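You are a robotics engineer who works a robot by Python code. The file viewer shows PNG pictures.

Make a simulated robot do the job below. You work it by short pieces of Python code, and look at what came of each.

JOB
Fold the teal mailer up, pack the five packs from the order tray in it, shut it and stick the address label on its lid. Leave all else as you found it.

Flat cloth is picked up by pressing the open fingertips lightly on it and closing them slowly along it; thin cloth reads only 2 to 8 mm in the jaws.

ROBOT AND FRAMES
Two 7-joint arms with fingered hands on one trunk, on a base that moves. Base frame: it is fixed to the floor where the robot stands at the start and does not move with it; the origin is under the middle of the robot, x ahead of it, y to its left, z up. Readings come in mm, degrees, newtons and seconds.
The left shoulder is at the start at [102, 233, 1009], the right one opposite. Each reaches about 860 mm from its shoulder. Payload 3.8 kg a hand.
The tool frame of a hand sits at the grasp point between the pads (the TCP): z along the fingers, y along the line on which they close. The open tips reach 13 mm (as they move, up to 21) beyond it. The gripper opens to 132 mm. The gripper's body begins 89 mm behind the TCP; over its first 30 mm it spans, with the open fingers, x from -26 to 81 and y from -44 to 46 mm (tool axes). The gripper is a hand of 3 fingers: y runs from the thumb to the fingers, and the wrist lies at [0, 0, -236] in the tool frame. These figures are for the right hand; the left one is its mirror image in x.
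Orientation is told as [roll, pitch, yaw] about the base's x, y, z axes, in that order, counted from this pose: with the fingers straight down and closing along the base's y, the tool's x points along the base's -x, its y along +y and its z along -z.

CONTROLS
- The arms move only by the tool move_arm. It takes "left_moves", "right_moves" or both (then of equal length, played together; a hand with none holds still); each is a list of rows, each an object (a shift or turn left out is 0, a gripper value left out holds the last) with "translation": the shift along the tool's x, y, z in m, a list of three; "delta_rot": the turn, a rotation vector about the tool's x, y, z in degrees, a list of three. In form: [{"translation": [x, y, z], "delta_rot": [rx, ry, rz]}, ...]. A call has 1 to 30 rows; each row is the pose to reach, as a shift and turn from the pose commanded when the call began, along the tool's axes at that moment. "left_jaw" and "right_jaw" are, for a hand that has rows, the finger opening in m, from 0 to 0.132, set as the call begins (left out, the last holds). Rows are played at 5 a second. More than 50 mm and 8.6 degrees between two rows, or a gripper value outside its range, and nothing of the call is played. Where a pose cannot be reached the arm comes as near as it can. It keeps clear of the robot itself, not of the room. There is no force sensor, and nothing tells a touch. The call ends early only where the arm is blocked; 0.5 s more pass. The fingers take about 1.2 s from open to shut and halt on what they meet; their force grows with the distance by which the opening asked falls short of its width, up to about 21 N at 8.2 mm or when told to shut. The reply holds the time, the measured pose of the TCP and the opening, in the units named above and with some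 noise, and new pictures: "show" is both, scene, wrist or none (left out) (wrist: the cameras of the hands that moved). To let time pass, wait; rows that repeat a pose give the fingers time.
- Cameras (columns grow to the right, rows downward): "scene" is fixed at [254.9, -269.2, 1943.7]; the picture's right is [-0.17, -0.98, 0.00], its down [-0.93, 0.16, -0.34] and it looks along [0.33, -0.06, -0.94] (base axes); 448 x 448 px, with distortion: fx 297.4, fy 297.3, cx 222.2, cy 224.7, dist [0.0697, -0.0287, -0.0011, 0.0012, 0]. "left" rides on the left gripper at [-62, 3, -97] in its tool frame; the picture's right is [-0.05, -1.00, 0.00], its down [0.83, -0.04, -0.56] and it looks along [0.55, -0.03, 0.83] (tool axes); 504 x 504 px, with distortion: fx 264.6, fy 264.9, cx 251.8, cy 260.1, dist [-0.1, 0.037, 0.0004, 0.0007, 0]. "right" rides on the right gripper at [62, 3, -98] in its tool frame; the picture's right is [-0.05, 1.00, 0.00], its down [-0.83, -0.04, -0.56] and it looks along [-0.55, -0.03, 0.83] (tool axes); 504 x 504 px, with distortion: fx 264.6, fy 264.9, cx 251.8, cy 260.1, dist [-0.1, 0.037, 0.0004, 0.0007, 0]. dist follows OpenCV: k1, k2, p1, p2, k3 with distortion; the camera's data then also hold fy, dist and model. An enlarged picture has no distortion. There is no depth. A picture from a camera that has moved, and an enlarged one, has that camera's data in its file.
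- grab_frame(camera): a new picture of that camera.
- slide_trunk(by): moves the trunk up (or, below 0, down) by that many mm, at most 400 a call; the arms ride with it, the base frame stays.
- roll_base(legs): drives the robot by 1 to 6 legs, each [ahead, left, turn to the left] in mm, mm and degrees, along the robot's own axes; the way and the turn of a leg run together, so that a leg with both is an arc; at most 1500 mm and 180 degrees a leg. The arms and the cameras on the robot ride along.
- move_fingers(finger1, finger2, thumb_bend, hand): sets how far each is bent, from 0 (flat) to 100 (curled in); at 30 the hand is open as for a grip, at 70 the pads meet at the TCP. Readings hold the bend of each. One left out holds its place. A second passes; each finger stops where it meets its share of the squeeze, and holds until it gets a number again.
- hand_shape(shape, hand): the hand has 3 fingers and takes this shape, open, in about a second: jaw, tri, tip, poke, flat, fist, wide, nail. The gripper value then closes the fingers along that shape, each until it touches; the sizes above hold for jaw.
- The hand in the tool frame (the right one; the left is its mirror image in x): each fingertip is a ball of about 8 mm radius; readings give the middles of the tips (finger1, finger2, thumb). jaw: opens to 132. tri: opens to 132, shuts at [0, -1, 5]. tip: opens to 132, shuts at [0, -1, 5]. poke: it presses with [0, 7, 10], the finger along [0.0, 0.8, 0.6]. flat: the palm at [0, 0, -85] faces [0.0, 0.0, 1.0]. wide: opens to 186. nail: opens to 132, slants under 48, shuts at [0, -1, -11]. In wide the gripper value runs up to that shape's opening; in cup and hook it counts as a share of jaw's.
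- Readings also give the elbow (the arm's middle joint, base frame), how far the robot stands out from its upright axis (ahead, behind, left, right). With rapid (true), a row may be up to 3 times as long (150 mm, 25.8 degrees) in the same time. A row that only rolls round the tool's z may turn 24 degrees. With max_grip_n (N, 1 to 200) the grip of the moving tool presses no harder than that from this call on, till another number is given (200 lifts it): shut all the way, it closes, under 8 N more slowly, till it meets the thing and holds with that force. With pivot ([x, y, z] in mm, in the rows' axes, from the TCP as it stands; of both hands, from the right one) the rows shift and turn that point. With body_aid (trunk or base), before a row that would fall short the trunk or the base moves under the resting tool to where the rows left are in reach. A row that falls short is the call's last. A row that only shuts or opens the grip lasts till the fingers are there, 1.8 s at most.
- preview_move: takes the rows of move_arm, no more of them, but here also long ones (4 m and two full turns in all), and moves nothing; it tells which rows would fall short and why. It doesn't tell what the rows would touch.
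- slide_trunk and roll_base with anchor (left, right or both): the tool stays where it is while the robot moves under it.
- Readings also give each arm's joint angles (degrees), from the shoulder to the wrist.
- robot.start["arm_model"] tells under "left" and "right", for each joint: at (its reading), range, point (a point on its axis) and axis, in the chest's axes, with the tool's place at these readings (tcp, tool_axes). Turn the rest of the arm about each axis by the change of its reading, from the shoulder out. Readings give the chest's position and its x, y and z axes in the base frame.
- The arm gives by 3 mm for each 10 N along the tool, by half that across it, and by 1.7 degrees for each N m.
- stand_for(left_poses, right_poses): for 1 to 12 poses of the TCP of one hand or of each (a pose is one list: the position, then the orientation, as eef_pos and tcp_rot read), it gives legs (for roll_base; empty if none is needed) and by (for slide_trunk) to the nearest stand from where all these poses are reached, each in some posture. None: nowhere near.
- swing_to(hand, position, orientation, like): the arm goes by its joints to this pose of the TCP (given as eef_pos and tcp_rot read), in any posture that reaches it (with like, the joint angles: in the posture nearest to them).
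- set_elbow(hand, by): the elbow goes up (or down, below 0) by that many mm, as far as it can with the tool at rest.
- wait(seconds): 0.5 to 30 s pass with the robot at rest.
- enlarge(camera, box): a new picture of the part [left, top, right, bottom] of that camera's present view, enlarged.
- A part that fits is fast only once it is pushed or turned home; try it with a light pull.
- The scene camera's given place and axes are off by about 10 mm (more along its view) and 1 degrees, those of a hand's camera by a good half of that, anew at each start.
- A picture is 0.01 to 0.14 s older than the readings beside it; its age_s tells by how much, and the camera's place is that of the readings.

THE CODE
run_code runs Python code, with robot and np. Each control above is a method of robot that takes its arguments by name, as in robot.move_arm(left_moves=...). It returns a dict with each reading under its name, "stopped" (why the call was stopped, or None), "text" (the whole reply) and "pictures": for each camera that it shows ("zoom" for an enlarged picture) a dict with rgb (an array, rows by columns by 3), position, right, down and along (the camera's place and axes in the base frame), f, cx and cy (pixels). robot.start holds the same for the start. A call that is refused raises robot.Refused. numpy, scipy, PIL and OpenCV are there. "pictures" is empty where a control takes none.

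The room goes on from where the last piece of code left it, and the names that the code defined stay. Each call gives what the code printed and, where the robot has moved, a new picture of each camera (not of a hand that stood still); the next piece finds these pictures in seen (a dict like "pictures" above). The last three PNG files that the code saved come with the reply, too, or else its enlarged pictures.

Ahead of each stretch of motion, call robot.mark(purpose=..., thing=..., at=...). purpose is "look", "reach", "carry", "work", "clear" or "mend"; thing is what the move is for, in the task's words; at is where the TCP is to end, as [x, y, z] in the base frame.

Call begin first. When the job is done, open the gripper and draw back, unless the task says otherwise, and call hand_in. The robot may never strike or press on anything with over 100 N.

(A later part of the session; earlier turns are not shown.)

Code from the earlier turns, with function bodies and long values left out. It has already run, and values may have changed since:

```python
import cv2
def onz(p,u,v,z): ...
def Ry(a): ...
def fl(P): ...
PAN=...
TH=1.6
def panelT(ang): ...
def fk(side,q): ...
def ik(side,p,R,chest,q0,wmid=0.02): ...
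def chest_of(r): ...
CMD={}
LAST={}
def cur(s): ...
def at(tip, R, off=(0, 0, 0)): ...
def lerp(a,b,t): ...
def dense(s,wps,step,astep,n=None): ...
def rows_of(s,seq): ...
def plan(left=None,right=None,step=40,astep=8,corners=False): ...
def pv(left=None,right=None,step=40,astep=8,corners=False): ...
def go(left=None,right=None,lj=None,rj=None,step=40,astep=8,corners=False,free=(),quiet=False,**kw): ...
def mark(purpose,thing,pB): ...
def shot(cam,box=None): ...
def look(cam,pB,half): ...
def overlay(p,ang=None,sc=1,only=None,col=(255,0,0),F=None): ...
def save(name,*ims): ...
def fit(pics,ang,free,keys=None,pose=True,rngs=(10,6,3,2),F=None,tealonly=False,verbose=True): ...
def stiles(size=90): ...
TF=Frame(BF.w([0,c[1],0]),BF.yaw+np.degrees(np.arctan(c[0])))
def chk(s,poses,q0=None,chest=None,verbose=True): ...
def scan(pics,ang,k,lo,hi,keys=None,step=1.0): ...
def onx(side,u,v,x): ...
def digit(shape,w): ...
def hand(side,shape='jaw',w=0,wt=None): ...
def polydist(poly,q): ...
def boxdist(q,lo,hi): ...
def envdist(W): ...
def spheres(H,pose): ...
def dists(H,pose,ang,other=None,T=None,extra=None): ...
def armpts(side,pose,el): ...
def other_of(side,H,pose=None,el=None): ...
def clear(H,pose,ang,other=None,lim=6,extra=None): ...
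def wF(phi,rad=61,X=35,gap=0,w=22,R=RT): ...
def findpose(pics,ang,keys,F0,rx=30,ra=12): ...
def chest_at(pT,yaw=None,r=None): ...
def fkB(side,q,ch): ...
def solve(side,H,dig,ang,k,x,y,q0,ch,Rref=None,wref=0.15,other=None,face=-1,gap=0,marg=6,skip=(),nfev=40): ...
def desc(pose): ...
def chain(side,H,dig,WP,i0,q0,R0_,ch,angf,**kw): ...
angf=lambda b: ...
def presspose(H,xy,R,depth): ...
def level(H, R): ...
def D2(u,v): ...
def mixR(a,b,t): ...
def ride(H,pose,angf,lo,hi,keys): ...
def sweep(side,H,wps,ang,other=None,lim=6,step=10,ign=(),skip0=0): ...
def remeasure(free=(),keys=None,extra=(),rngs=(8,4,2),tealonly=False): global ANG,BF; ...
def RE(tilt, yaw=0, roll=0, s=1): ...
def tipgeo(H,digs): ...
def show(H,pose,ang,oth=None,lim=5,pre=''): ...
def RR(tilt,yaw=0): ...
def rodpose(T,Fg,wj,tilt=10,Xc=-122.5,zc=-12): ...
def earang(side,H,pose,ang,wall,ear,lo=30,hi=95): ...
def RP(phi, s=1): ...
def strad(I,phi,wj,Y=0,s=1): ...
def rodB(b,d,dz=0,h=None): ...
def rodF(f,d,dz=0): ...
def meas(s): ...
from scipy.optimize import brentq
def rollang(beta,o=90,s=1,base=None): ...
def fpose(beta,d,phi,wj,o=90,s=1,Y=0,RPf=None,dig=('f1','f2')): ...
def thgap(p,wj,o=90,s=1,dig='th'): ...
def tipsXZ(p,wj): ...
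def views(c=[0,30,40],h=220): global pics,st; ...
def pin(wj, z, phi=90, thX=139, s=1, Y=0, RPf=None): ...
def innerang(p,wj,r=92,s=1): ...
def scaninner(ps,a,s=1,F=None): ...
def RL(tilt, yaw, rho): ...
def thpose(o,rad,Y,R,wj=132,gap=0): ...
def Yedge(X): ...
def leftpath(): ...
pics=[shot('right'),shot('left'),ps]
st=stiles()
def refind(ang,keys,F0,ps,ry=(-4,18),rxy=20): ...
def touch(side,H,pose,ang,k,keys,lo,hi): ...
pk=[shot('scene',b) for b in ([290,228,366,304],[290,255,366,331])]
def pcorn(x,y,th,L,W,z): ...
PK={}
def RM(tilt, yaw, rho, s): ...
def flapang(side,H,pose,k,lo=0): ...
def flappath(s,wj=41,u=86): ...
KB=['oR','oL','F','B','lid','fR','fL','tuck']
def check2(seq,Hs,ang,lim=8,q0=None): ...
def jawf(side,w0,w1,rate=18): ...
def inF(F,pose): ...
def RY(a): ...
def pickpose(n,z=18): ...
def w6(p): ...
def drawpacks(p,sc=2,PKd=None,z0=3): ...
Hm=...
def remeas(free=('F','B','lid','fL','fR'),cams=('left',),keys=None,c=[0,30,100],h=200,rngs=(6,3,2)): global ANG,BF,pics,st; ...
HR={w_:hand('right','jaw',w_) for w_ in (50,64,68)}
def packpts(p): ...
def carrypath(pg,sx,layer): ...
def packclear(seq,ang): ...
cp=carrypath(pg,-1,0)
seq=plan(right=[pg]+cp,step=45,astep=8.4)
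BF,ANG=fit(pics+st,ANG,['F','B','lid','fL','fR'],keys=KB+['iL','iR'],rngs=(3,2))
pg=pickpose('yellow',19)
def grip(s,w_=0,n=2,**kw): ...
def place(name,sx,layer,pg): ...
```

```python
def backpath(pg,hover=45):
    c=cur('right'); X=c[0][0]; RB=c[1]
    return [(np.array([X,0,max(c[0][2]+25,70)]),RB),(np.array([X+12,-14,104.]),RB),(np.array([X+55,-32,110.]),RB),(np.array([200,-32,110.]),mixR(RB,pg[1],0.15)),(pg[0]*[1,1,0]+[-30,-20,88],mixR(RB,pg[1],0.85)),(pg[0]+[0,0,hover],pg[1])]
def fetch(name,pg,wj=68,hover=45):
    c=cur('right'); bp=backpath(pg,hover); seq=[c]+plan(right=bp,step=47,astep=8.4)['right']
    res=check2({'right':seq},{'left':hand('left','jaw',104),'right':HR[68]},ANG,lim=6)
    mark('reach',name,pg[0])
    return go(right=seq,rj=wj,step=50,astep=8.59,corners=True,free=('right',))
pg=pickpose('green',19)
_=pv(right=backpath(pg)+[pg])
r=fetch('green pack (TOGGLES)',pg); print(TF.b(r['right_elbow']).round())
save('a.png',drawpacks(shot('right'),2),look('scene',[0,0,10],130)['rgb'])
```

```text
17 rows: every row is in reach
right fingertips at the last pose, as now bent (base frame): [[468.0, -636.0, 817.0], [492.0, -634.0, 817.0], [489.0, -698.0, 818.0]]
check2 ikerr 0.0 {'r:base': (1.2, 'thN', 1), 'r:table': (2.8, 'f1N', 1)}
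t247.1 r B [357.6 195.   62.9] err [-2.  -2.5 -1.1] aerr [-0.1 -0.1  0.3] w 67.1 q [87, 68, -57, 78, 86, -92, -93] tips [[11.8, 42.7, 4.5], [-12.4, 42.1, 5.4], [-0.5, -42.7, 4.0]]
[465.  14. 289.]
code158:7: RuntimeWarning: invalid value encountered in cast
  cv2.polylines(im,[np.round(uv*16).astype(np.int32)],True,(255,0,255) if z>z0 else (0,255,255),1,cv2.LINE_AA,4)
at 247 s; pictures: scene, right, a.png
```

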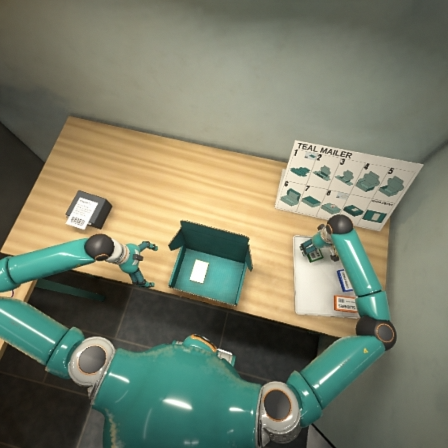

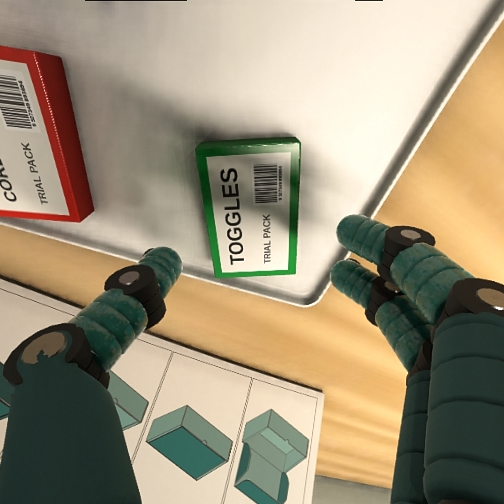

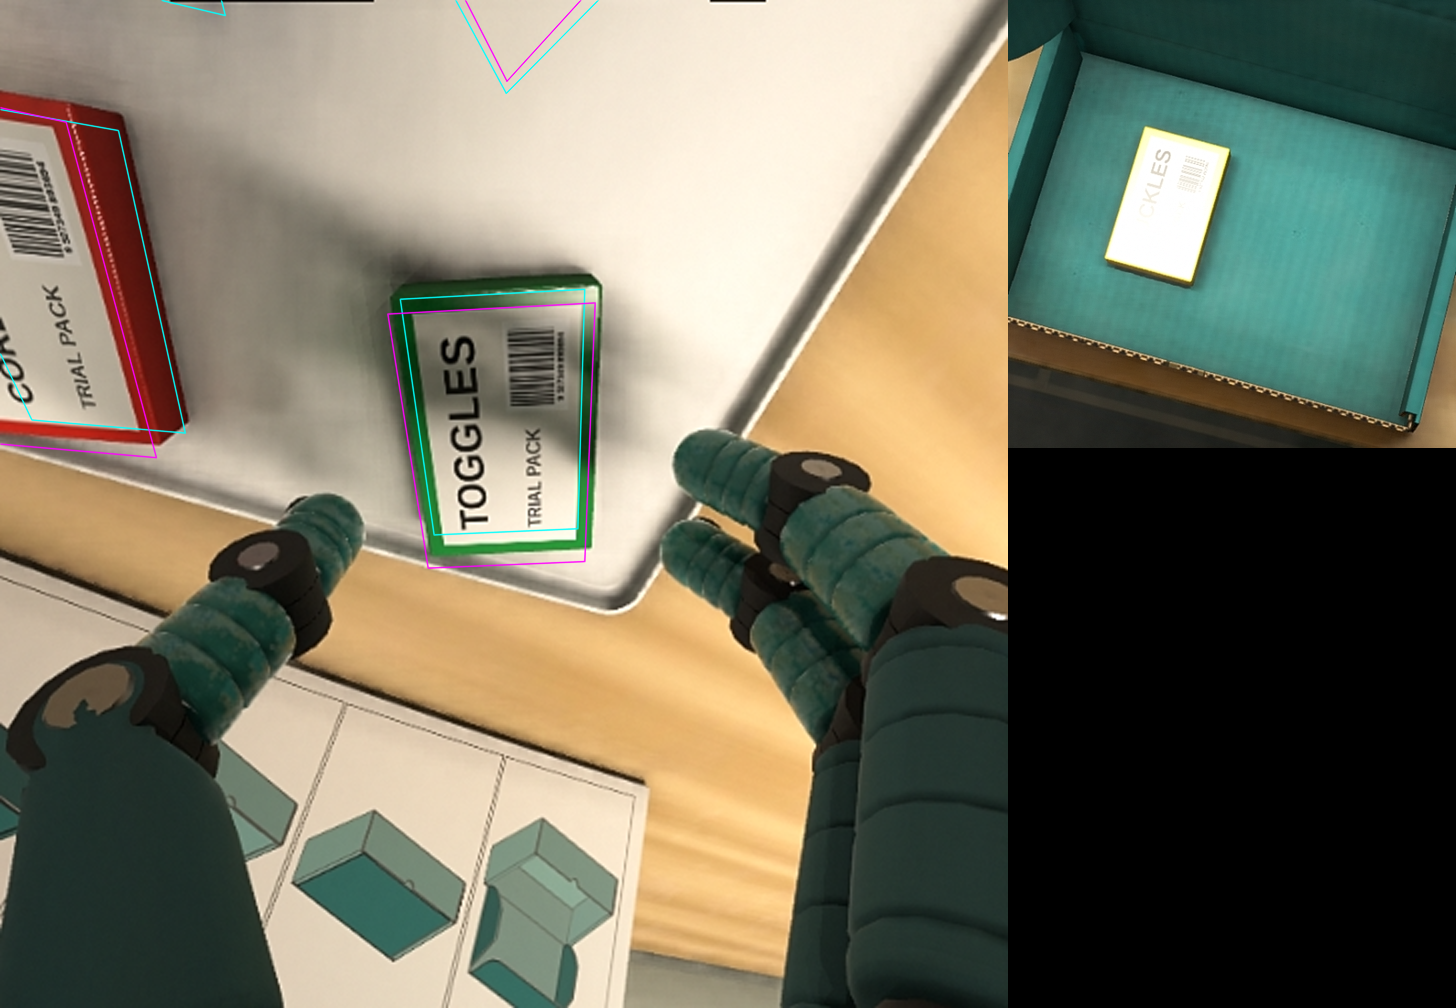

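```python
th=np.radians(PK['green'][2]); PK['green'][:2]-=3*np.array([np.cos(th),np.sin(th)])
pg=pickpose('green',19)
def pick(pg):
    r=go(right=[(pg[0]+[0,0,17],pg[1]),(pg[0]+[0,0,3],pg[1]),pg],step=36,corners=True)
    return grip('right',0,1)
r=pick(pg)
if 44<r['right_grip_width']<54:
    r=place('green pack (TOGGLES)',1,0,pg)
save('a.png',shot('right')['rgb'])
```

```text
t247.9 r B [361.1 196.   20.5] err [-0.2  1.   1.5] aerr [-0.1 -0.1  0.3] w 67.1 q [84, 66, -58, 77, 84, -88, -94] tips [[11.8, 42.7, 4.5], [-12.4, 42.1, 5.4], [-0.5, -42.7, 4.0]]
t249.2 r B [361.5 195.9  20.7] err [0.2 0.9 1.7] aerr [-0.  -0.1  0.2] w 46.8 q [84, 66, -58, 77, 84, -88, -94] tips [[12.0, 32.5, 5.3], [-12.2, 31.7, 4.8], [-0.2, -31.5, 3.7]]
t252.5 r B [40.9  4.5 18.5] err [-1.1  2.5  0.3] aerr [ 0.1 -0.1 -0.2] w 45.8 q [94, 38, -70, 111, 78, -93, 4] tips [[12.0, 32.5, 5.3], [-12.3, 30.0, 6.5], [-0.2, -31.5, 3.7]]
at 253 s; pictures: scene, right, a.png
```

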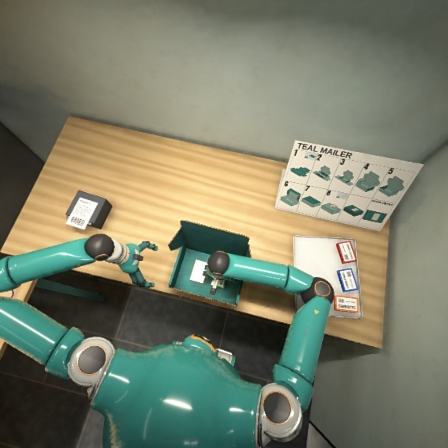

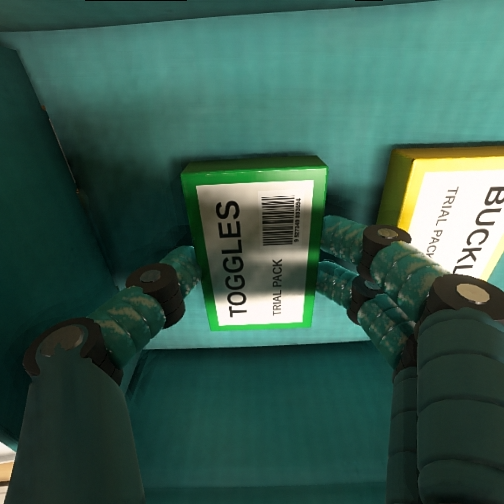

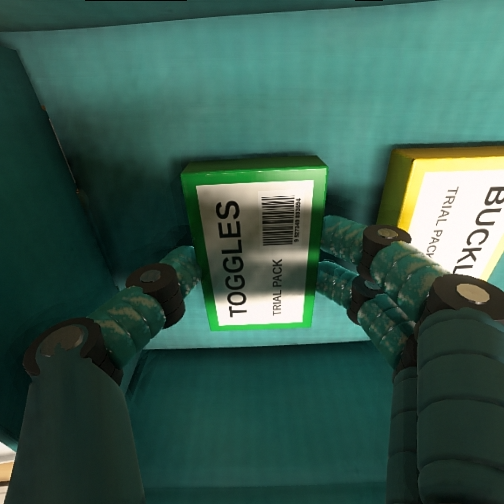

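```python
del PK['yellow'],PK['green']
pg=pickpose('blue',19)
_=pv(right=backpath(pg)+[pg])
r=fetch('blue pack (CORD ENDS)',pg,wj=66,hover=42); print(TF.b(r['right_elbow']).round())
zz=shot('right',[60,60,400,400]); pB_=shot('right')
save('a.png',drawpacks(zz,2))
```

```text
16 rows: every row is in reach
right fingertips at the last pose, as now bent (base frame): [[341.0, -729.0, 818.0], [365.0, -730.0, 817.0], [352.0, -793.0, 819.0]]
check2 ikerr 0.0 {'r:base': (1.2, 'thN', 1), 'r:table': (2.8, 'f1N', 1)}
t256.7 r B [499.7 120.8  57.7] err [-2.   1.7 -3.3] aerr [-0.1  0.2 -0. ] w 64.9 q [74, 89, -54, 86, 95, -84, -97] tips [[12.2, 41.2, 5.8], [-12.2, 39.7, 6.1], [0.6, -41.2, 4.0]]
[538. -84. 323.]
at 257 s; pictures: scene, right, a.png
```

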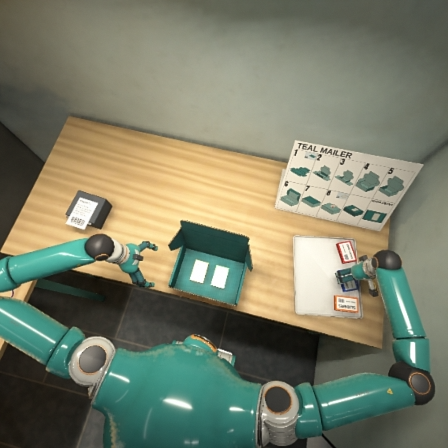

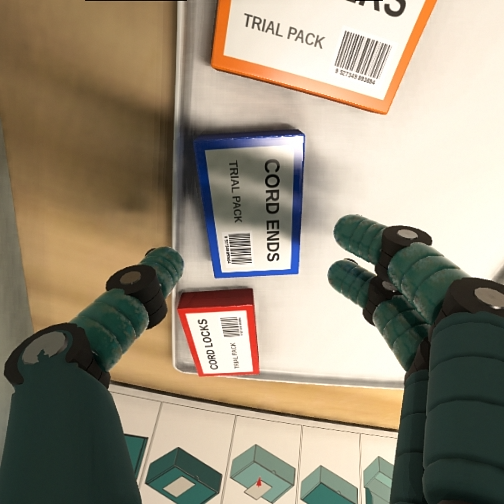

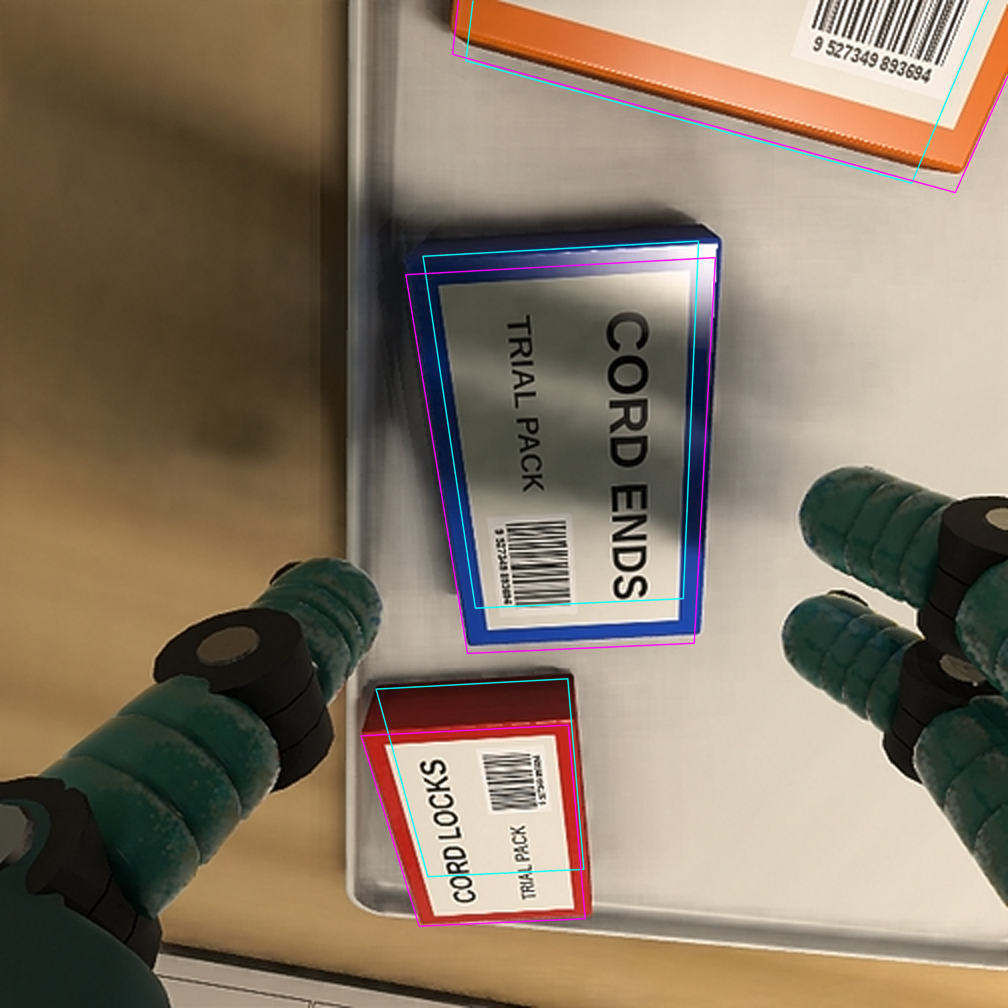

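```python
def line_at(p,pts,z):
    P=TF.b(np.array([onz(p,u,v,802+z) for u,v in pts])); return np.polyfit(P[:,1],P[:,0],1)
h2=lambda q:[((u+.5)/2-.5,(v+.5)/2-.5) for u,v in q]
def ridge(p,rows,u0,u1):
    g=cv2.GaussianBlur(p['rgb'].astype(np.float32).sum(2),(0,0),1); return [(a+np.argmax(g[v,a:b]),v) for v,a,b in zip(rows,u0,u1)]
r1=ridge(zz,[40,120,200,400],[172]*4,[182]*4); r2=ridge(pk[0],[90,150,250,320],[381,385,395,401],[391,396,406,412]); print(r1,r2)
for z in (8,10,12,14,16,18): print(z,np.polyval(line_at(zz,r1,z),216).round(1),np.polyval(line_at(pk[0],r2,z),216).round(1))
cb=TF.b(np.array([onz(zz,u,v,802+21) for u,v in h2([(405,258),(722,240),(701,634),(466,645)])])); print(cb.round(1),cb.mean(0).round(1),PK['blue'].round(1))
cr_=TF.b(np.array([onz(zz,u,v,802+21) for u,v in h2([(362,733),(577,720),(592,914),(420,924)])])); print(cr_.round(1),cr_.mean(0).round(1),PK['red'].round(1))
```

```text
[(np.int64(179), 40), (np.int64(178), 120), (np.int64(178), 200), (np.int64(175), 400)] [(np.int64(384), 90), (np.int64(390), 150), (np.int64(398), 250), (np.int64(404), 320)]
8 525.7 525.9
10 525.2 525.1
12 524.7 524.2
14 524.3 523.3
16 523.8 522.4
18 523.3 521.5
[[521.9 177.6  21. ]
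 [474.8 157.5  21. ]
 [443.4 230.   21. ]
 [491.3 250.4  21. ]] [482.8 203.8  21. ] [482.5 206.4 113.   78.9  50.6  17.8]
[[507.6 284.7  21. ]
 [460.2 263.2  21. ]
 [428.5 335.4  21. ]
 [475.7 357.4  21. ]] [468.  310.2  21. ] [468.6 312.8 113.7  79.9  50.6  17.2]
at 257 s; pictures: none, as the robot has not moved
```

```python
PK['blue'][:2]=[482.8,203.8]; PK['red'][:2]=[468.0,310.2]; PK['orange'][:2]+=[0.5,-2.6]
def offs(pg,dx,dy): return (pg[0]+pg[1]@np.array([dx,dy,0]),pg[1])
pg=offs(pickpose('blue',19),-4,7.0)
def carrypath(pg,sx,layer,dY=0):
    zp=18.2+18*layer; RB=RP(90); X=sx*42; Y=2+dY
    return [(pg[0]+[0,0,22],pg[1]),(pg[0]*[1,1,0]+[-45,-15,80],mixR(pg[1],RB,0.2)),(np.array([200,-36,116.]),mixR(pg[1],RB,0.85)),(np.array([X+45,-36,116.]),RB),(np.array([X+4,-14,108.]),RB),(np.array([X,Y,max(zp+25,60)]),RB),(np.array([X,Y,zp+5]),RB),(np.array([X,Y,zp]),RB)]
def place(name,sx,layer,pg,dY=0):
    cp=carrypath(pg,sx,layer,dY); mark('carry',name,cp[-1][0])
    seq=plan(right=cp[:-2],step=46,astep=8.4)['right']+cp[-2:]
    return go(right=seq,step=50,astep=8.59,corners=True)
r=pick(pg); im=shot('right')['rgb']
if 44<r['right_grip_width']<54 and abs(r['right_eef_pos'][2]-802-20.5)<2.5:
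    r=place('blue pack (CORD ENDS)',-1,1,pg,3)
save('a.png',im,shot('right')['rgb'])
```

```text
t257.7 r B [492.3 118.4  20.5] err [-1.6  1.1  1.5] aerr [ 0.   0.2 -0. ] w 65.3 q [70, 88, -55, 87, 93, -79, -95] tips [[12.2, 41.2, 5.8], [-12.2, 39.7, 6.1], [0.6, -41.2, 4.0]]
t259.3 r B [492.3 118.5  20.6] err [-1.6  1.2  1.6] aerr [ 0.   0.2 -0. ] w 47.3 q [70, 88, -55, 87, 93, -79, -95] tips [[11.5, 30.8, 4.8], [-12.0, 31.2, 4.8], [-0.8, -31.9, 4.1]]
t263.1 r B [-42.9   3.6  37.6] err [-0.9 -1.4  1.4] aerr [ 0.2 -0.1 -0.2] w 46.8 q [102, 25, -71, 98, 81, -93, 6] tips [[11.5, 30.8, 4.8], [-12.0, 31.2, 4.8], [-0.8, -31.9, 4.1]]
at 263 s; pictures: scene, right, a.png
```

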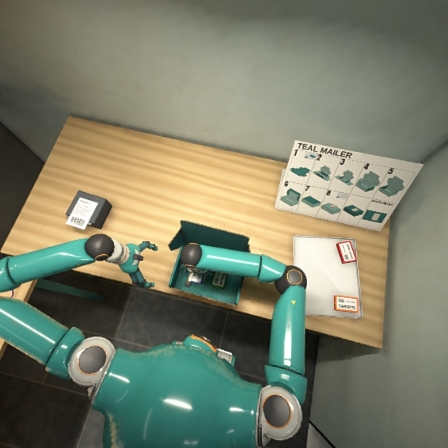

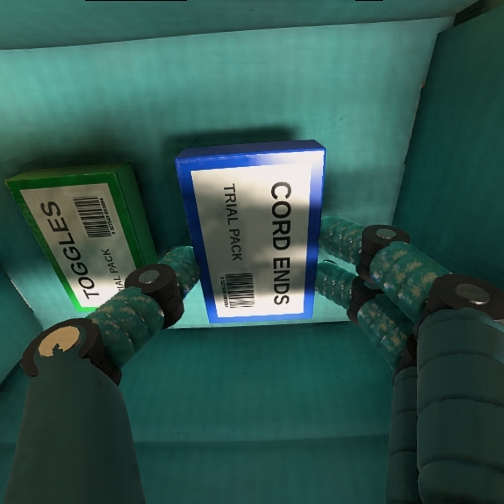

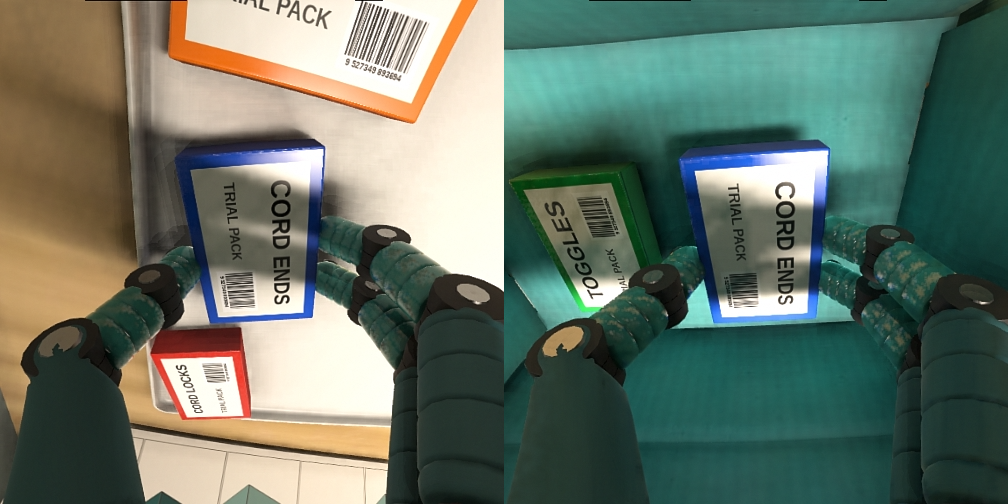

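```python
del PK['blue']
p_=pickpose('orange',20); pg0=(p_[0],p_[1]@Ry(-8)); print(desc(pg0))
pg=offs(pg0,0,7.0)
def backpath(pg,hover=45):
    c=cur('right'); X=c[0][0]; RB=c[1]
    return [(np.array([X,0,max(c[0][2]+30,70)]),RB),(np.array([X+12,-14,106.]),RB),(np.array([X+55,-32,110.]),RB),(np.array([200,-32,110.]),mixR(RB,pg[1],0.15)),(pg[0]*[1,1,0]+[-30,-10,88],mixR(RB,pg[1],0.88)),(pg[0]+[0,0,hover],pg[1])]
_=pv(right=backpath(pg)+[pg])
q,e,el=ik('right',BF.w(pg[0]),BF.R@pg[1],chest_of(LAST['r']),np.array([60,89,-40,100,95,-90,10.])); print(TF.b(el).round(),q.round())
if TF.b(el)[0]<565:
    r=fetch('orange pack (SLIDERS)',pg,wj=66,hover=42); print(TF.b(r['right_elbow']).round(),r['stands out'])
    zz=shot('right',[60,60,400,400]); save('a.png',drawpacks(zz,2))
```

```text
p[508  29  20] z[ 14   2 -99] y[-15  99   0]
18 rows: every row is in reach
right fingertips at the last pose, as now bent (base frame): [[308.0, -728.0, 818.0], [301.0, -750.0, 822.0], [244.0, -720.0, 821.0]]
[ 556. -146.  349.] [ 52. 100. -45. 109.  86. -74.  22.]
check2 ikerr 0.0 {}
t267.6 r B [507.3  35.5  63.8] err [ 0.6 -0.1  1.8] aerr [ 0.  -0.1  0.1] w 66.0 q [69, 105, -57, 111, 92, -76, 21] tips [[11.6, 41.4, 4.5], [-12.4, 40.7, 5.7], [-0.4, -42.5, 3.8]]
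[ 551. -151.  378.] [491.0, 280.0, 609.0, 618.0]
at 268 s; pictures: scene, right, a.png
```

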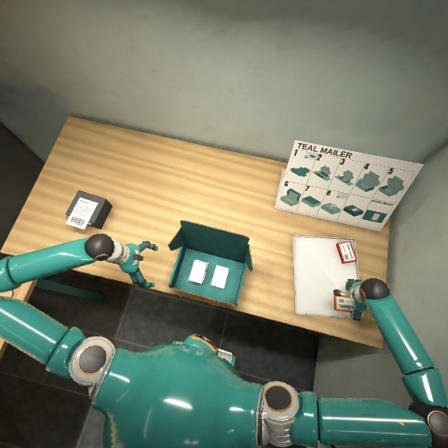

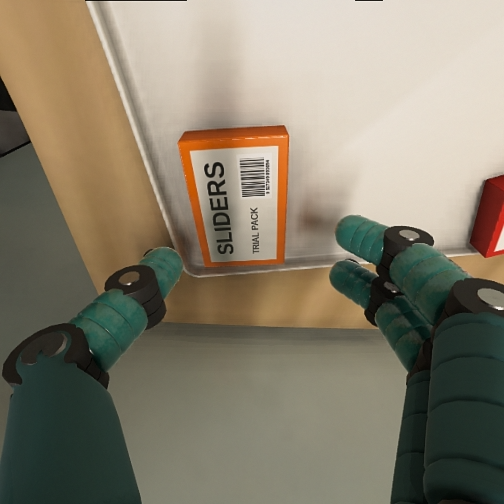

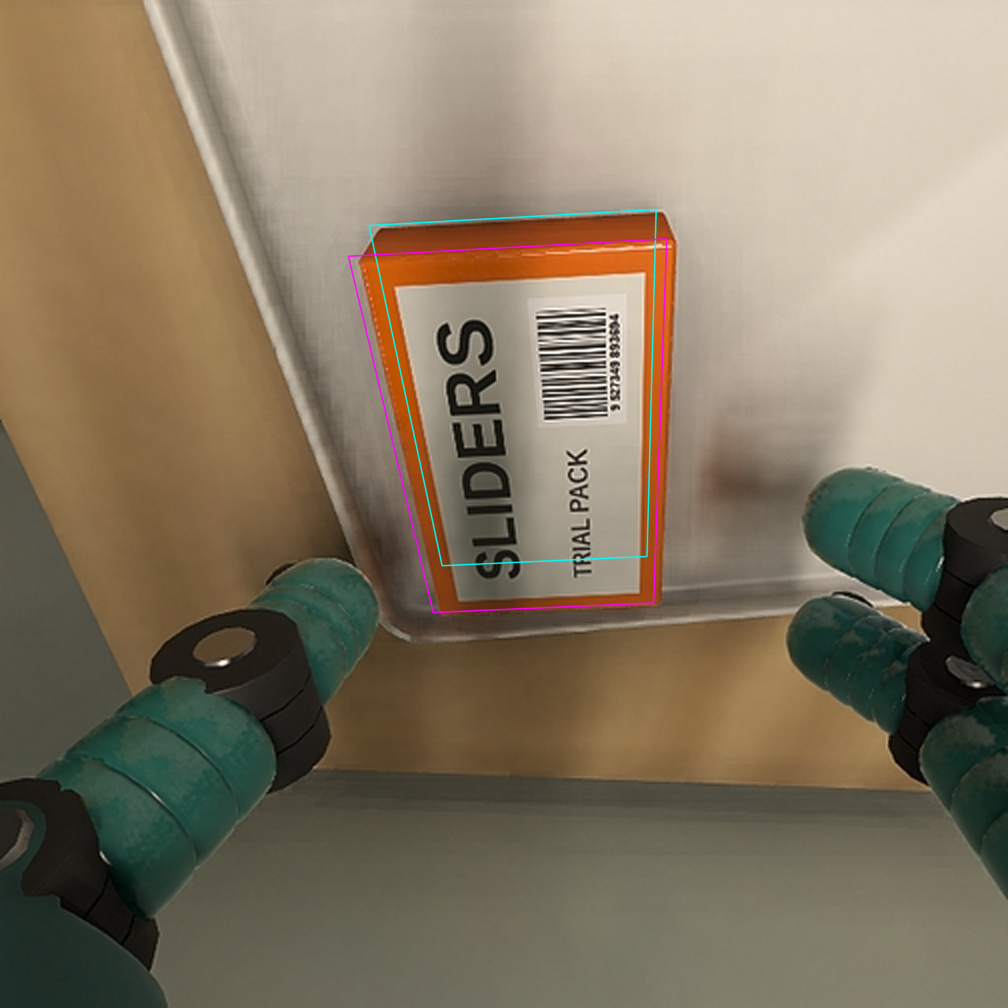

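```python
PK['orange'][:2]+=[-0.2,1.5]
P=TF.b(np.array([onz(zz,u,v,802+11) for u,v in h2([(205,150),(283,355),(345,520)])])); print(P.round(1))
x,y,th=PK['orange'][:3]; nrm=np.array([np.sin(np.radians(th)),-np.cos(np.radians(th))]); print('rim from pack side',((P[:,:2]-[x,y])@nrm-25.5).round(1),((P[:,:2]-[x,y])@[-nrm[1],nrm[0]]).round())
p_=pickpose('orange',19); pg=offs((p_[0],p_[1]@Ry(-8)),0,6.8)
r=pick(pg); im=shot('right')['rgb']
def place2(name,sx,layer,pg,dY=0,tilt=0):
    cp=carrypath(pg,sx,layer,dY); Rt=RP(90)@Ry(tilt)
    cp=cp[:1]+[(cp[1][0],mixR(pg[1],Rt,0.15)),(cp[2][0],mixR(pg[1],Rt,0.8))]+[(p,Rt) for p,_ in cp[3:]]
    mark('carry',name,cp[-1][0]); seq=plan(right=cp[:-2],step=46,astep=8.4)['right']+cp[-2:]
    check2({'right':seq},{'left':hand('left','jaw',104),'right':HR[50]},ANG,lim=8)
    return go(right=seq,step=50,astep=8.59,corners=True)
if 44<r['right_grip_width']<54 and abs(r['right_eef_pos'][2]-802-20.5)<2.5:
    r=place2('orange pack (SLIDERS)',1,1,pg,0,-8)
save('a.png',im,shot('right')['rgb'])
```

```text
[[439.2  62.2  11. ]
 [472.6  68.5  11. ]
 [510.6  75.5  11. ]]
rim from pack side [23.  21.1 19.2] [-54. -20.  19.]
t268.7 r B [505.6  36.7  21.6] err [-0.9 -0.2  2.6] aerr [ 0.  -0.   0.1] w 66.1 q [65, 102, -59, 110, 88, -72, 22] tips [[11.6, 41.4, 4.5], [-12.4, 40.7, 5.7], [-0.4, -42.5, 3.8]]
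t270.2 r B [505.7  36.3  21.5] err [-0.7 -0.6  2.5] aerr [ 0.  -0.   0.1] w 46.8 q [65, 102, -59, 110, 88, -72, 22] tips [[11.9, 32.2, 4.9], [-11.7, 32.1, 4.7], [0.6, -32.6, 4.3]]
check2 ikerr 0.0 {'r:tray': (-8.3, 'f1T', 0.5)}
t273.6 r B [42.2  1.8 37.8] err [ 0.2 -0.2  1.6] aerr [ 0.2 -0.1 -0.2] w 46.5 q [99, 40, -73, 119, 75, -92, 12] tips [[12.0, 29.9, 4.9], [-12.5, 31.1, 4.3], [0.6, -32.6, 4.3]]
at 274 s; pictures: scene, right, a.png
```

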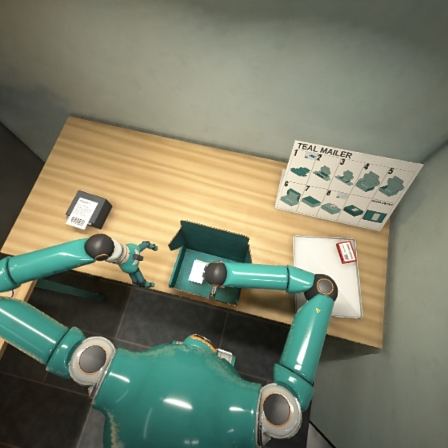

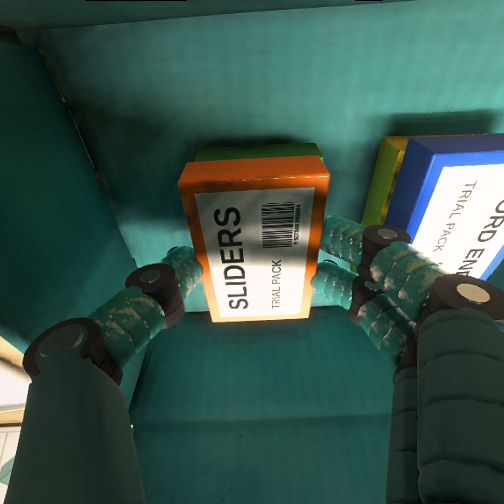

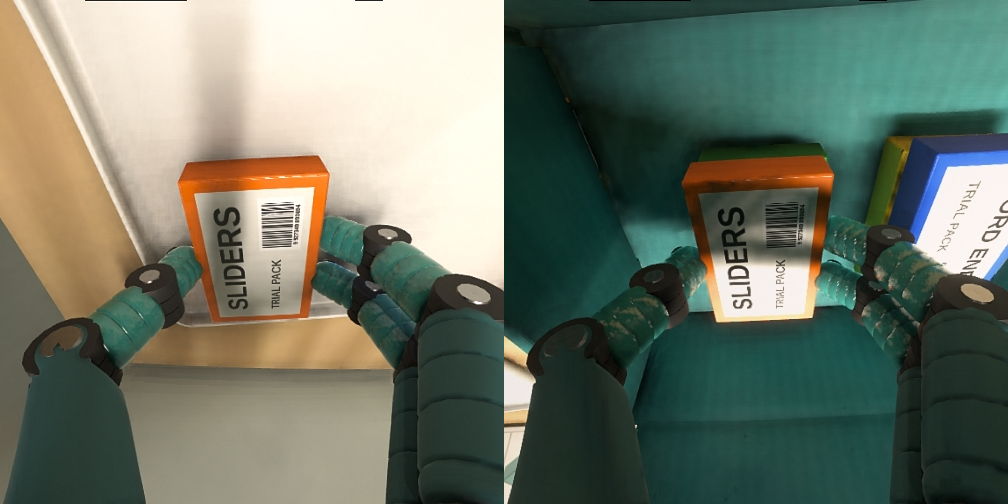

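```python
del PK['orange']
pg=offs(pickpose('red',19.5),-9,7.3)
_=pv(right=backpath(pg)+[pg])
if 'every row' in _['text']:
    r=fetch('red pack (CORD LOCKS)',pg,wj=66,hover=42); print(TF.b(r['right_elbow']).round(),r['stands out'])
    zz=shot('right',[60,60,400,400]); save('a.png',drawpacks(zz,2))
```

```text
17 rows: every row is in reach
right fingertips at the last pose, as now bent (base frame): [[450.0, -753.0, 819.0], [474.0, -753.0, 819.0], [461.0, -816.0, 820.0]]
check2 ikerr 0.0 {}
t277.9 r B [473.1 228.4  63.2] err [-1.   0.8  1.7] aerr [-0.2  0.1 -0.2] w 65.2 q [92, 68, -64, 54, 90, -89, -107] tips [[12.2, 39.8, 4.2], [-12.0, 40.1, 6.0], [-0.1, -41.4, 3.7]]
[464.  16. 306.] [654.0, 280.0, 609.0, 525.0]
at 278 s; pictures: scene, right, a.png
```

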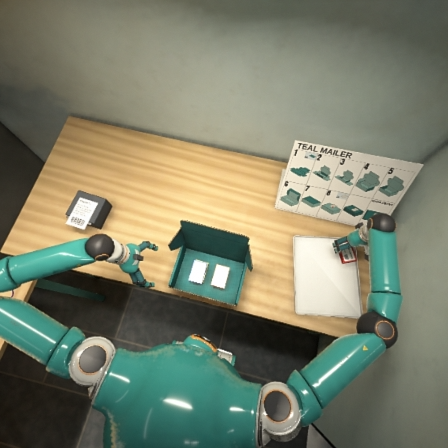

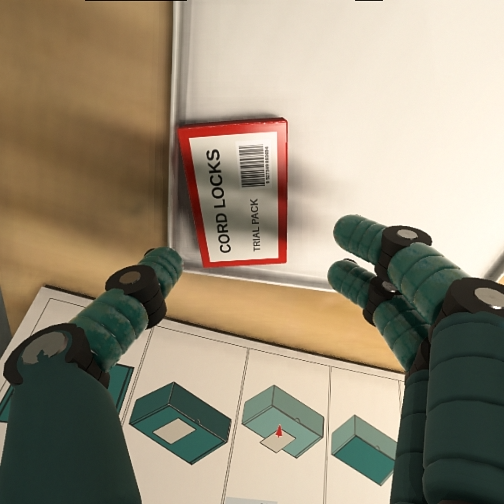

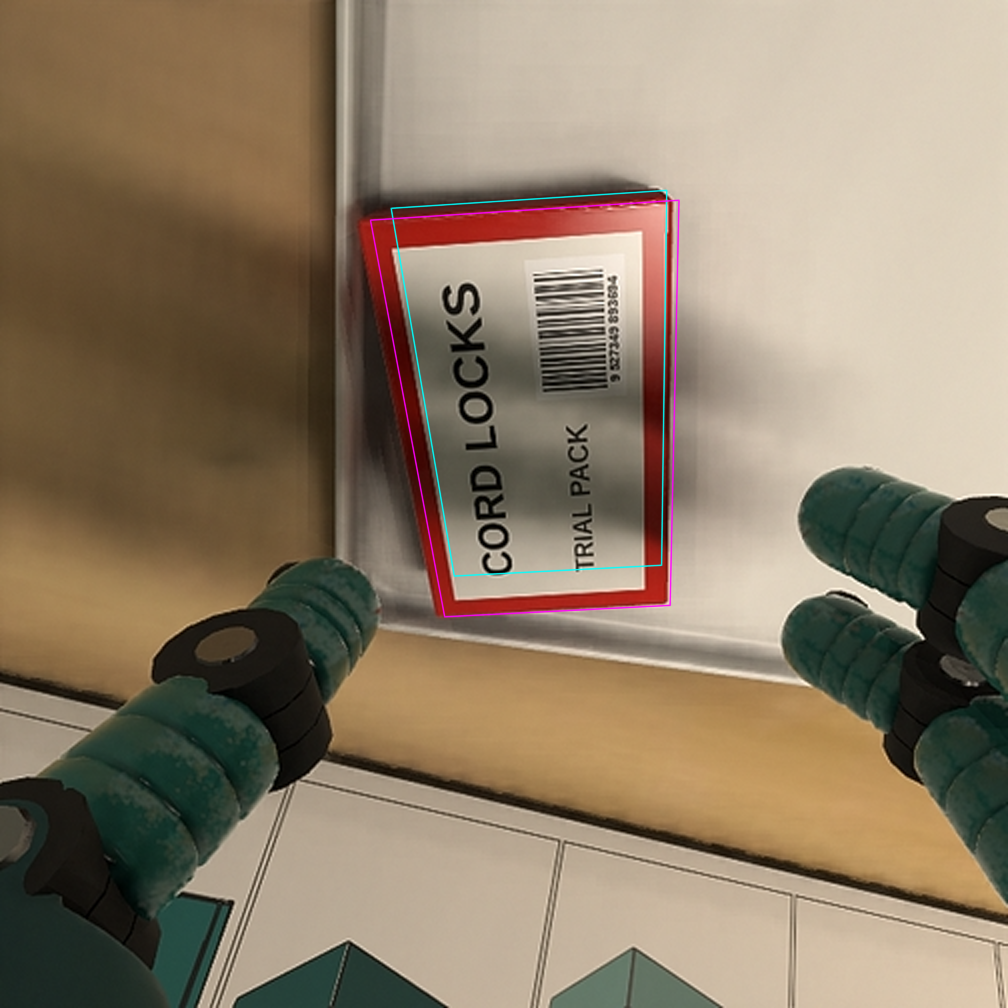

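```python
c4=TF.b(np.array([onz(zz,u,v,802+21) for u,v in h2([(359,219),(672,199),(667,603),(436,615)])])); d=c4[2]+c4[3]-c4[0]-c4[1]
PK['red'][:3]=[*c4.mean(0)[:2],np.degrees(np.arctan2(d[1],d[0]))]; print(PK['red'].round(1),np.linalg.norm(c4[0]-c4[1]).round(1))
P=TF.b(np.array([onz(zz,u,v,802+11) for u,v in ridge(zz,[60,150,200,250],[168]*4,[177]*4)]))
x,y,th=PK['red'][:3]; nrm=np.array([np.sin(np.radians(th)),-np.cos(np.radians(th))]); print('rim from pack side',((P[:,:2]-[x,y])@nrm-25.3).round(1),((P[:,:2]-[x,y])@[-nrm[1],nrm[0]]).round())
```

```text
[469.4 310.1 113.9  79.9  50.6  17.2] 51.0
rim from pack side [ 2.   9.5 12.8 18.3] [-53. -26.  -7.  15.]
at 278 s; pictures: none, as the robot has not moved
```

```python
pg=offs(pickpose('red',19.3),-11,7.2)
r=pick(pg); im=shot('right')['rgb']
if 44<r['right_grip_width']<54 and abs(r['right_eef_pos'][2]-802-20.8)<2.5:
    r=place2('red pack (CORD LOCKS)',-1,2,pg,10,0)
save('a.png',im,shot('right')['rgb'])
```

```text
t279.0 r B [474.1 229.9  23.7] err [-0.6  0.6  4.4] aerr [ 0.  -0.3 -0.2] w 65.8 q [88, 66, -64, 52, 89, -85, -108] tips [[12.2, 39.8, 4.2], [-12.0, 40.1, 6.0], [-0.1, -41.4, 3.7]]
t280.3 r B [475.6 228.7  21. ] err [ 0.9 -0.6  1.7] aerr [-0.1 -0.  -0. ] w 46.4 q [88, 66, -64, 52, 89, -85, -108] tips [[12.2, 30.1, 4.7], [-12.0, 30.3, 6.2], [0.5, -34.3, 3.7]]
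check2 ikerr 0.0 {'r:tray': (-8.3, 'f1T', 0.5)}
t284.4 r B [-40.5  12.1  57.6] err [1.5 0.1 3.4] aerr [0.4 0.1 0.3] w 46.4 q [106, 27, -72, 98, 85, -91, 5] tips [[12.2, 30.1, 4.7], [-12.1, 31.0, 4.5], [0.0, -33.0, 3.9]]
at 284 s; pictures: scene, right, a.png
```

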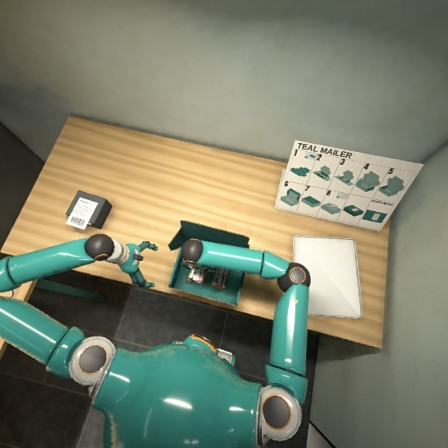

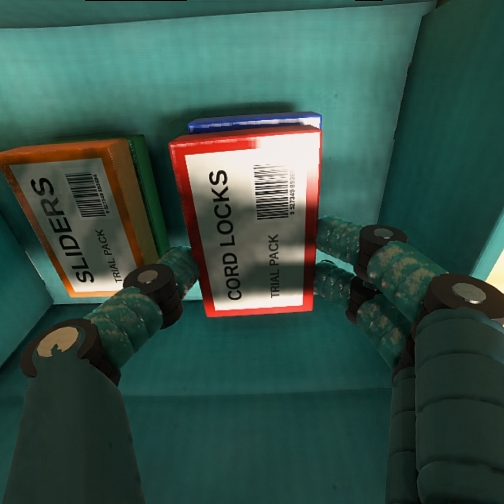

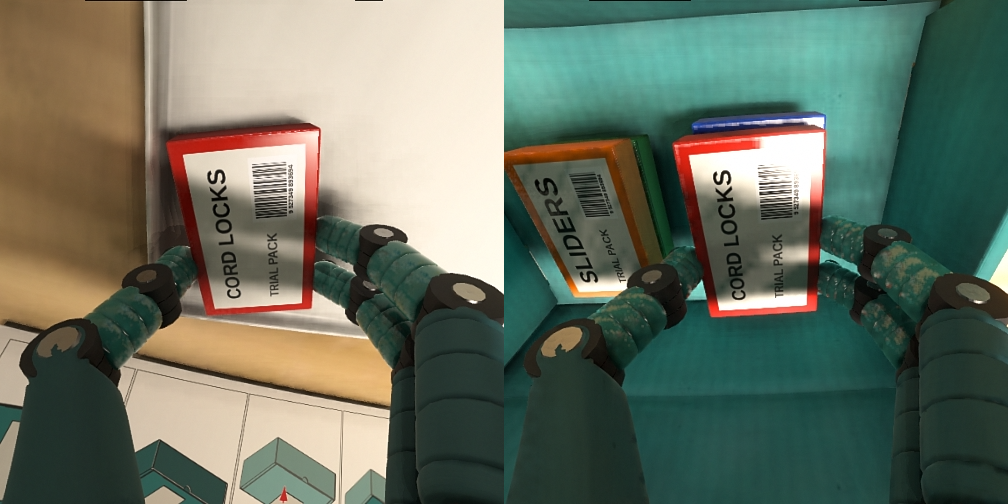

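```python
del PK['red']
ch=chest_of(LAST['r'])
for s in ('left','right'):
    pts=fk(s,LAST['r'][s+'_joint angles'])[2]; print(s,BF.b(ch[1]@pts[1]+ch[0]).round())
def contact(H,R,ang,k,x,y,side=-1,c0=(0,0,4.5),gap=0,mask=None):
    Rp,t=panelT(ang)[k]; n=side*Rp[:,2]; c=Rp@np.array([x,y,TH/2])+t; m=np.ones(len(H[1]),bool) if mask is None else mask
    def g(s_):
        p=at(c+n*s_,R,c0); return (polydist(PAN[k][3],(spheres(H,p)[m]-t)@Rp)-H[1][m]).min()-gap
    s_=90.
    while g(s_)>0 and s_>-20: s_-=2
    return at(c+n*brentq(g,s_,s_+2),R,c0)
HL0=hand('left','jaw',0); HR0=hand('right','jaw',0)
AT=dict(ANG,B=90,lid=4)
RBs=RM(2,48,0,1); PB=contact(HR0,RBs,AT,'lid',-78,157+121,side=1); print('support',desc(PB),clear(HR0,PB,dict(AT,tuck=90),None,12))
TK=[]
for f,rho in((0,88),(15,82),(30,75),(45,67),(60,58),(75,50),(90,42)):
    A=dict(AT,tuck=f); p=contact(HL0,RL(16,-8,rho),A,'tuck',-78,317+48); TK.append((p,A))
    print(f,desc(p),clear(HL0,p,A,other_of('right',HR0,PB,np.array([330,-150,150.])),4))
q=chk('right',[lerp(cur('right'),PB,t) for t in np.linspace(0,1,6)]); q=chk('left',[p for p,A in TK])
```

```text
left [-199. -328.  310.]
right [ 273. -313.  313.]
support p[-75  53 196] z[-67  74  -3] y[-74 -67   0] [(-0.0, 'thN-lid'), (1.8, 'thT-lid'), (3.8, 'th2-lid'), (7.3, 'body-tuck'), (8.1, 'th1-lid'), (9.1, 'f21-tuck'), (11.6, 'f20-tuck')]
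0 p[-82  89 286] z[ 95 -13 -28] y[27 -7 96] [(0.0, 'f1T-tuck'), (0.9, 'f1N-tuck'), (1.2, 'f12-tuck')]
15 p[-82  74 289] z[ 95 -13 -28] y[ 25 -18  95] [(0.0, 'f1T-tuck'), (0.7, 'f1N-tuck'), (2.3, 'f12-tuck')]
30 p[-82  59 287] z[ 95 -13 -28] y[ 23 -29  93] [(-0.0, 'f1T-tuck'), (0.6, 'f1N-tuck'), (3.2, 'f12-tuck')]
45 p[-82  46 281] z[ 95 -13 -28] y[ 20 -42  88] [(0.0, 'f1T-tuck'), (0.7, 'f1N-tuck'), (2.1, 'th2-tuck'), (3.3, 'th1-tuck'), (3.3, 'thN-tuck'), (3.8, 'thT-tuck'), (3.9, 'f12-tuck')]
60 p[-82  35 272] z[ 95 -13 -28] y[ 16 -56  82] [(-0.0, 'th2-tuck'), (0.9, 'th1-tuck'), (1.3, 'f1T-tuck'), (2.3, 'f1N-tuck'), (2.3, 'thN-tuck'), (2.8, 'thT-tuck')]
75 p[-82  28 264] z[ 95 -13 -28] y[ 12 -67  74] [(-0.0, 'th2-tuck'), (0.2, 'th1-tuck')]
90 p[-82  22 256] z[ 95 -13 -28] y[  8 -76  64] [(-0.0, 'th1-tuck'), (1.2, 'th2-tuck')]
  err 0.0 qmin [106  29 -97  98 -19 -84   5] qmax [122  41 -83 137  93 -75  27] elbow [339.   4. 295.] zmin 295.0
  err 0.0 qmin [ 79  80 -63  95 -15  56  51] qmax [ 94  87 -53 111 -13  64  98] elbow [-488. -185.  326.] zmin 326.0
at 284 s; pictures: none, as the robot has not moved
```

```python
TK=[]
for f,rho,tl in((0,88,16),(15,82,17),(30,75,19),(45,66,22),(60,56,25),(75,46,28),(90,36,30)):
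    A=dict(AT,tuck=f); p=contact(HL0,RL(tl,-8,rho),A,'tuck',-78,317+48); TK.append((p,A)); print(f,desc(p),clear(HL0,p,A,other_of('right',HR0,PB,np.array([330,-150,150.])),2))
cr=cur('right'); cl=cur('left'); T0=TK[0][0]
R1=[cr,(cr[0]+[0,-3,22],cr[1]),(np.array([-42,2,112.]),mixR(cr[1],RBs,0.04))]
R2=[(np.array([-52,12,160.]),mixR(cr[1],RBs,0.35)),(np.array([-66,32,190.]),mixR(cr[1],RBs,0.8)),PB]
wl=[(np.array([-200,20,215.]),mixR(cl[1],T0[1],0.35)),(np.array([-170,98,278.]),mixR(cl[1],T0[1],0.85)),(T0[0]+[-25,22,0],T0[1]),(T0[0]+[0,14,0],T0[1])]
nL=dense('left',wl,42,8.4); sL=dense('left',wl,42,8.4,max(nL,3))
CMDs=dict(CMD); CMD['right']=(BF.w(R1[-1][0]),BF.R@R1[-1][1]); nR=dense('right',R2,42,8.4); N=max(nL,nR+3); sR=R1+dense('right',R2,42,8.4,N-3); CMD.update(CMDs); sL=dense('left',wl,42,8.4,N)
print(nL,nR,N)
res=check2({'left':sL,'right':sR},{'left':jawf('left',104,0,12),'right':lambda i:hand('right','jaw',66 if i<=3 else max(0,round(66-12*(i-3))))},ANG,lim=12)
r_=robot.preview_move(left_moves=rows_of('left',sL+[p for p,A in TK]),right_moves=rows_of('right',sR+[PB]*len(TK))); print(r_['text'])
```

```text
0 p[-82  89 286] z[ 95 -13 -28] y[27 -7 96] [(0.0, 'f1T-tuck'), (0.9, 'f1N-tuck'), (1.2, 'f12-tuck')]
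15 p[-82  74 289] z[ 95 -13 -29] y[ 27 -18  95] [(0.0, 'f1T-tuck'), (0.6, 'f1N-tuck')]
30 p[-82  59 287] z[ 94 -13 -33] y[ 28 -30  91] [(0.0, 'f1T-tuck'), (0.3, 'f1N-tuck')]
45 p[-82  46 281] z[ 92 -13 -37] y[ 28 -45  85] [(0.0, 'f1N-tuck'), (0.1, 'f1T-tuck')]
60 p[-82  35 273] z[ 90 -13 -42] y[ 27 -60  75] [(-0.0, 'f1N-tuck'), (0.4, 'f1T-tuck'), (1.4, 'thN-tuck')]
75 p[-82  27 262] z[ 87 -12 -47] y[ 24 -73  64] [(-0.0, 'thN-tuck'), (0.9, 'f1N-tuck'), (1.3, 'f1T-tuck'), (1.8, 'thT-tuck')]
90 p[-82  22 250] z[ 86 -12 -50] y[ 18 -84  51] [(0.0, 'thN-tuck'), (1.4, 'th2-tuck'), (1.7, 'thT-tuck')]
12 11 14
check2 ikerr 0.0 {'l:tuck': (-8.8, 'f12', 14)}
every row is in reach
left fingertips at the last pose, as now bent (base frame): [[461.0, -176.0, 1074.0], [468.0, -192.0, 1090.0], [568.0, -209.0, 1020.0]]
right fingertips at the last pose, as now bent (base frame): [[540.0, -184.0, 986.0], [541.0, -183.0, 1010.0], [557.0, -244.0, 998.0]]
at 284 s; pictures: scene
```

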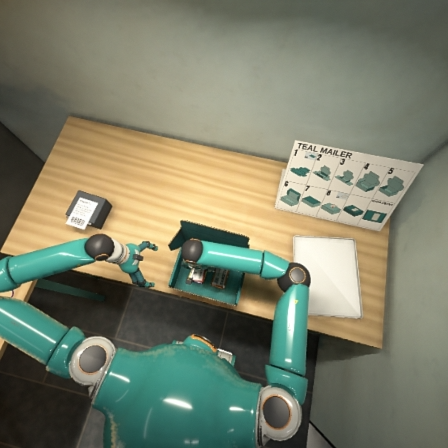

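```python
wl=[(np.array([-200,25,215.]),mixR(cl[1],T0[1],0.35)),(np.array([-170,116,278.]),mixR(cl[1],T0[1],0.85)),(T0[0]+[-25,40,0],T0[1]),(T0[0]+[0,33,0],T0[1])]
sL=dense('left',wl,42,8.4,N)
res=check2({'left':sL,'right':sR},{'left':jawf('left',104,0,12),'right':lambda i:hand('right','jaw',66 if i<=3 else max(0,round(66-12*(i-3))))},ANG,lim=12)
if all(v[0]>4 for v in res.values()):
    mark('clear','red pack (CORD LOCKS)',sR[2][0])
    r=go(left=sL[:3],right=sR[:3],lj=0,rj=66,step=50,astep=8.59,corners=True,max_grip_n=200)
    mark('reach','tuck of the lid',PB[0])
    r=go(left=sL[3:],right=sR[3:],rj=0,step=50,astep=8.59,corners=True,free=('left','right'),max_grip_n=200)
    remeas(cams=('left','right'),rngs=(4,2))
    save('a.png',*[overlay(p,ANG) for p in pics])
```

```text
check2 ikerr 0.0 {'l:tuck': (8.6, 'f1T', 14)}
t285.5 l B [-192.7   -1.1  192.1] err [ 1.9 -2.5  0.2] aerr [ 0.1 -0.  -0.2] w 84.8 q [98, 97, -65, 117, -48, 73, 61] tips [[-12.0, 47.3, 4.6], [12.5, 48.6, 5.2], [-0.4, -53.4, 3.8]]
t285.5 r B [-40.    1.7 113.4] err [ 2.  -0.3  1.4] aerr [-0.1 -0.   0.1] w 64.9 q [111, 29, -69, 103, 88, -94, 8] tips [[12.2, 39.8, 5.3], [-12.3, 41.3, 5.3], [0.5, -42.3, 4.5]]
t288.9 l B [-79.  121.  288.8] err [ 3.3 -0.7  2.5] aerr [ 0.2 -0.  -0.1] w 0.0 q [98, 74, -67, 86, -13, 67, 97] tips [[-12.3, 1.4, 3.3], [11.8, 2.0, 4.0], [-1.0, -3.9, 3.3]]
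t288.9 r B [-75.1  52.2 194.7] err [-0.1 -1.2 -1.1] aerr [-0.2 -0.2 -0.3] w 0.0 q [106, 41, -98, 135, -19, -80, 17] tips [[12.3, 1.7, 2.9], [-12.1, 2.3, 4.2], [-0.5, -2.3, 1.8]]
fit n 2053 inl 1711 pose d [ 0.1  1.3 -0.1] {'F': 84.7, 'B': 91.0, 'lid': -3.5, 'fL': 67.7, 'fR': 65.4}
box [-21.8 101.1   0. ] -1.5
at 289 s; pictures: scene, right, left, a.png
```

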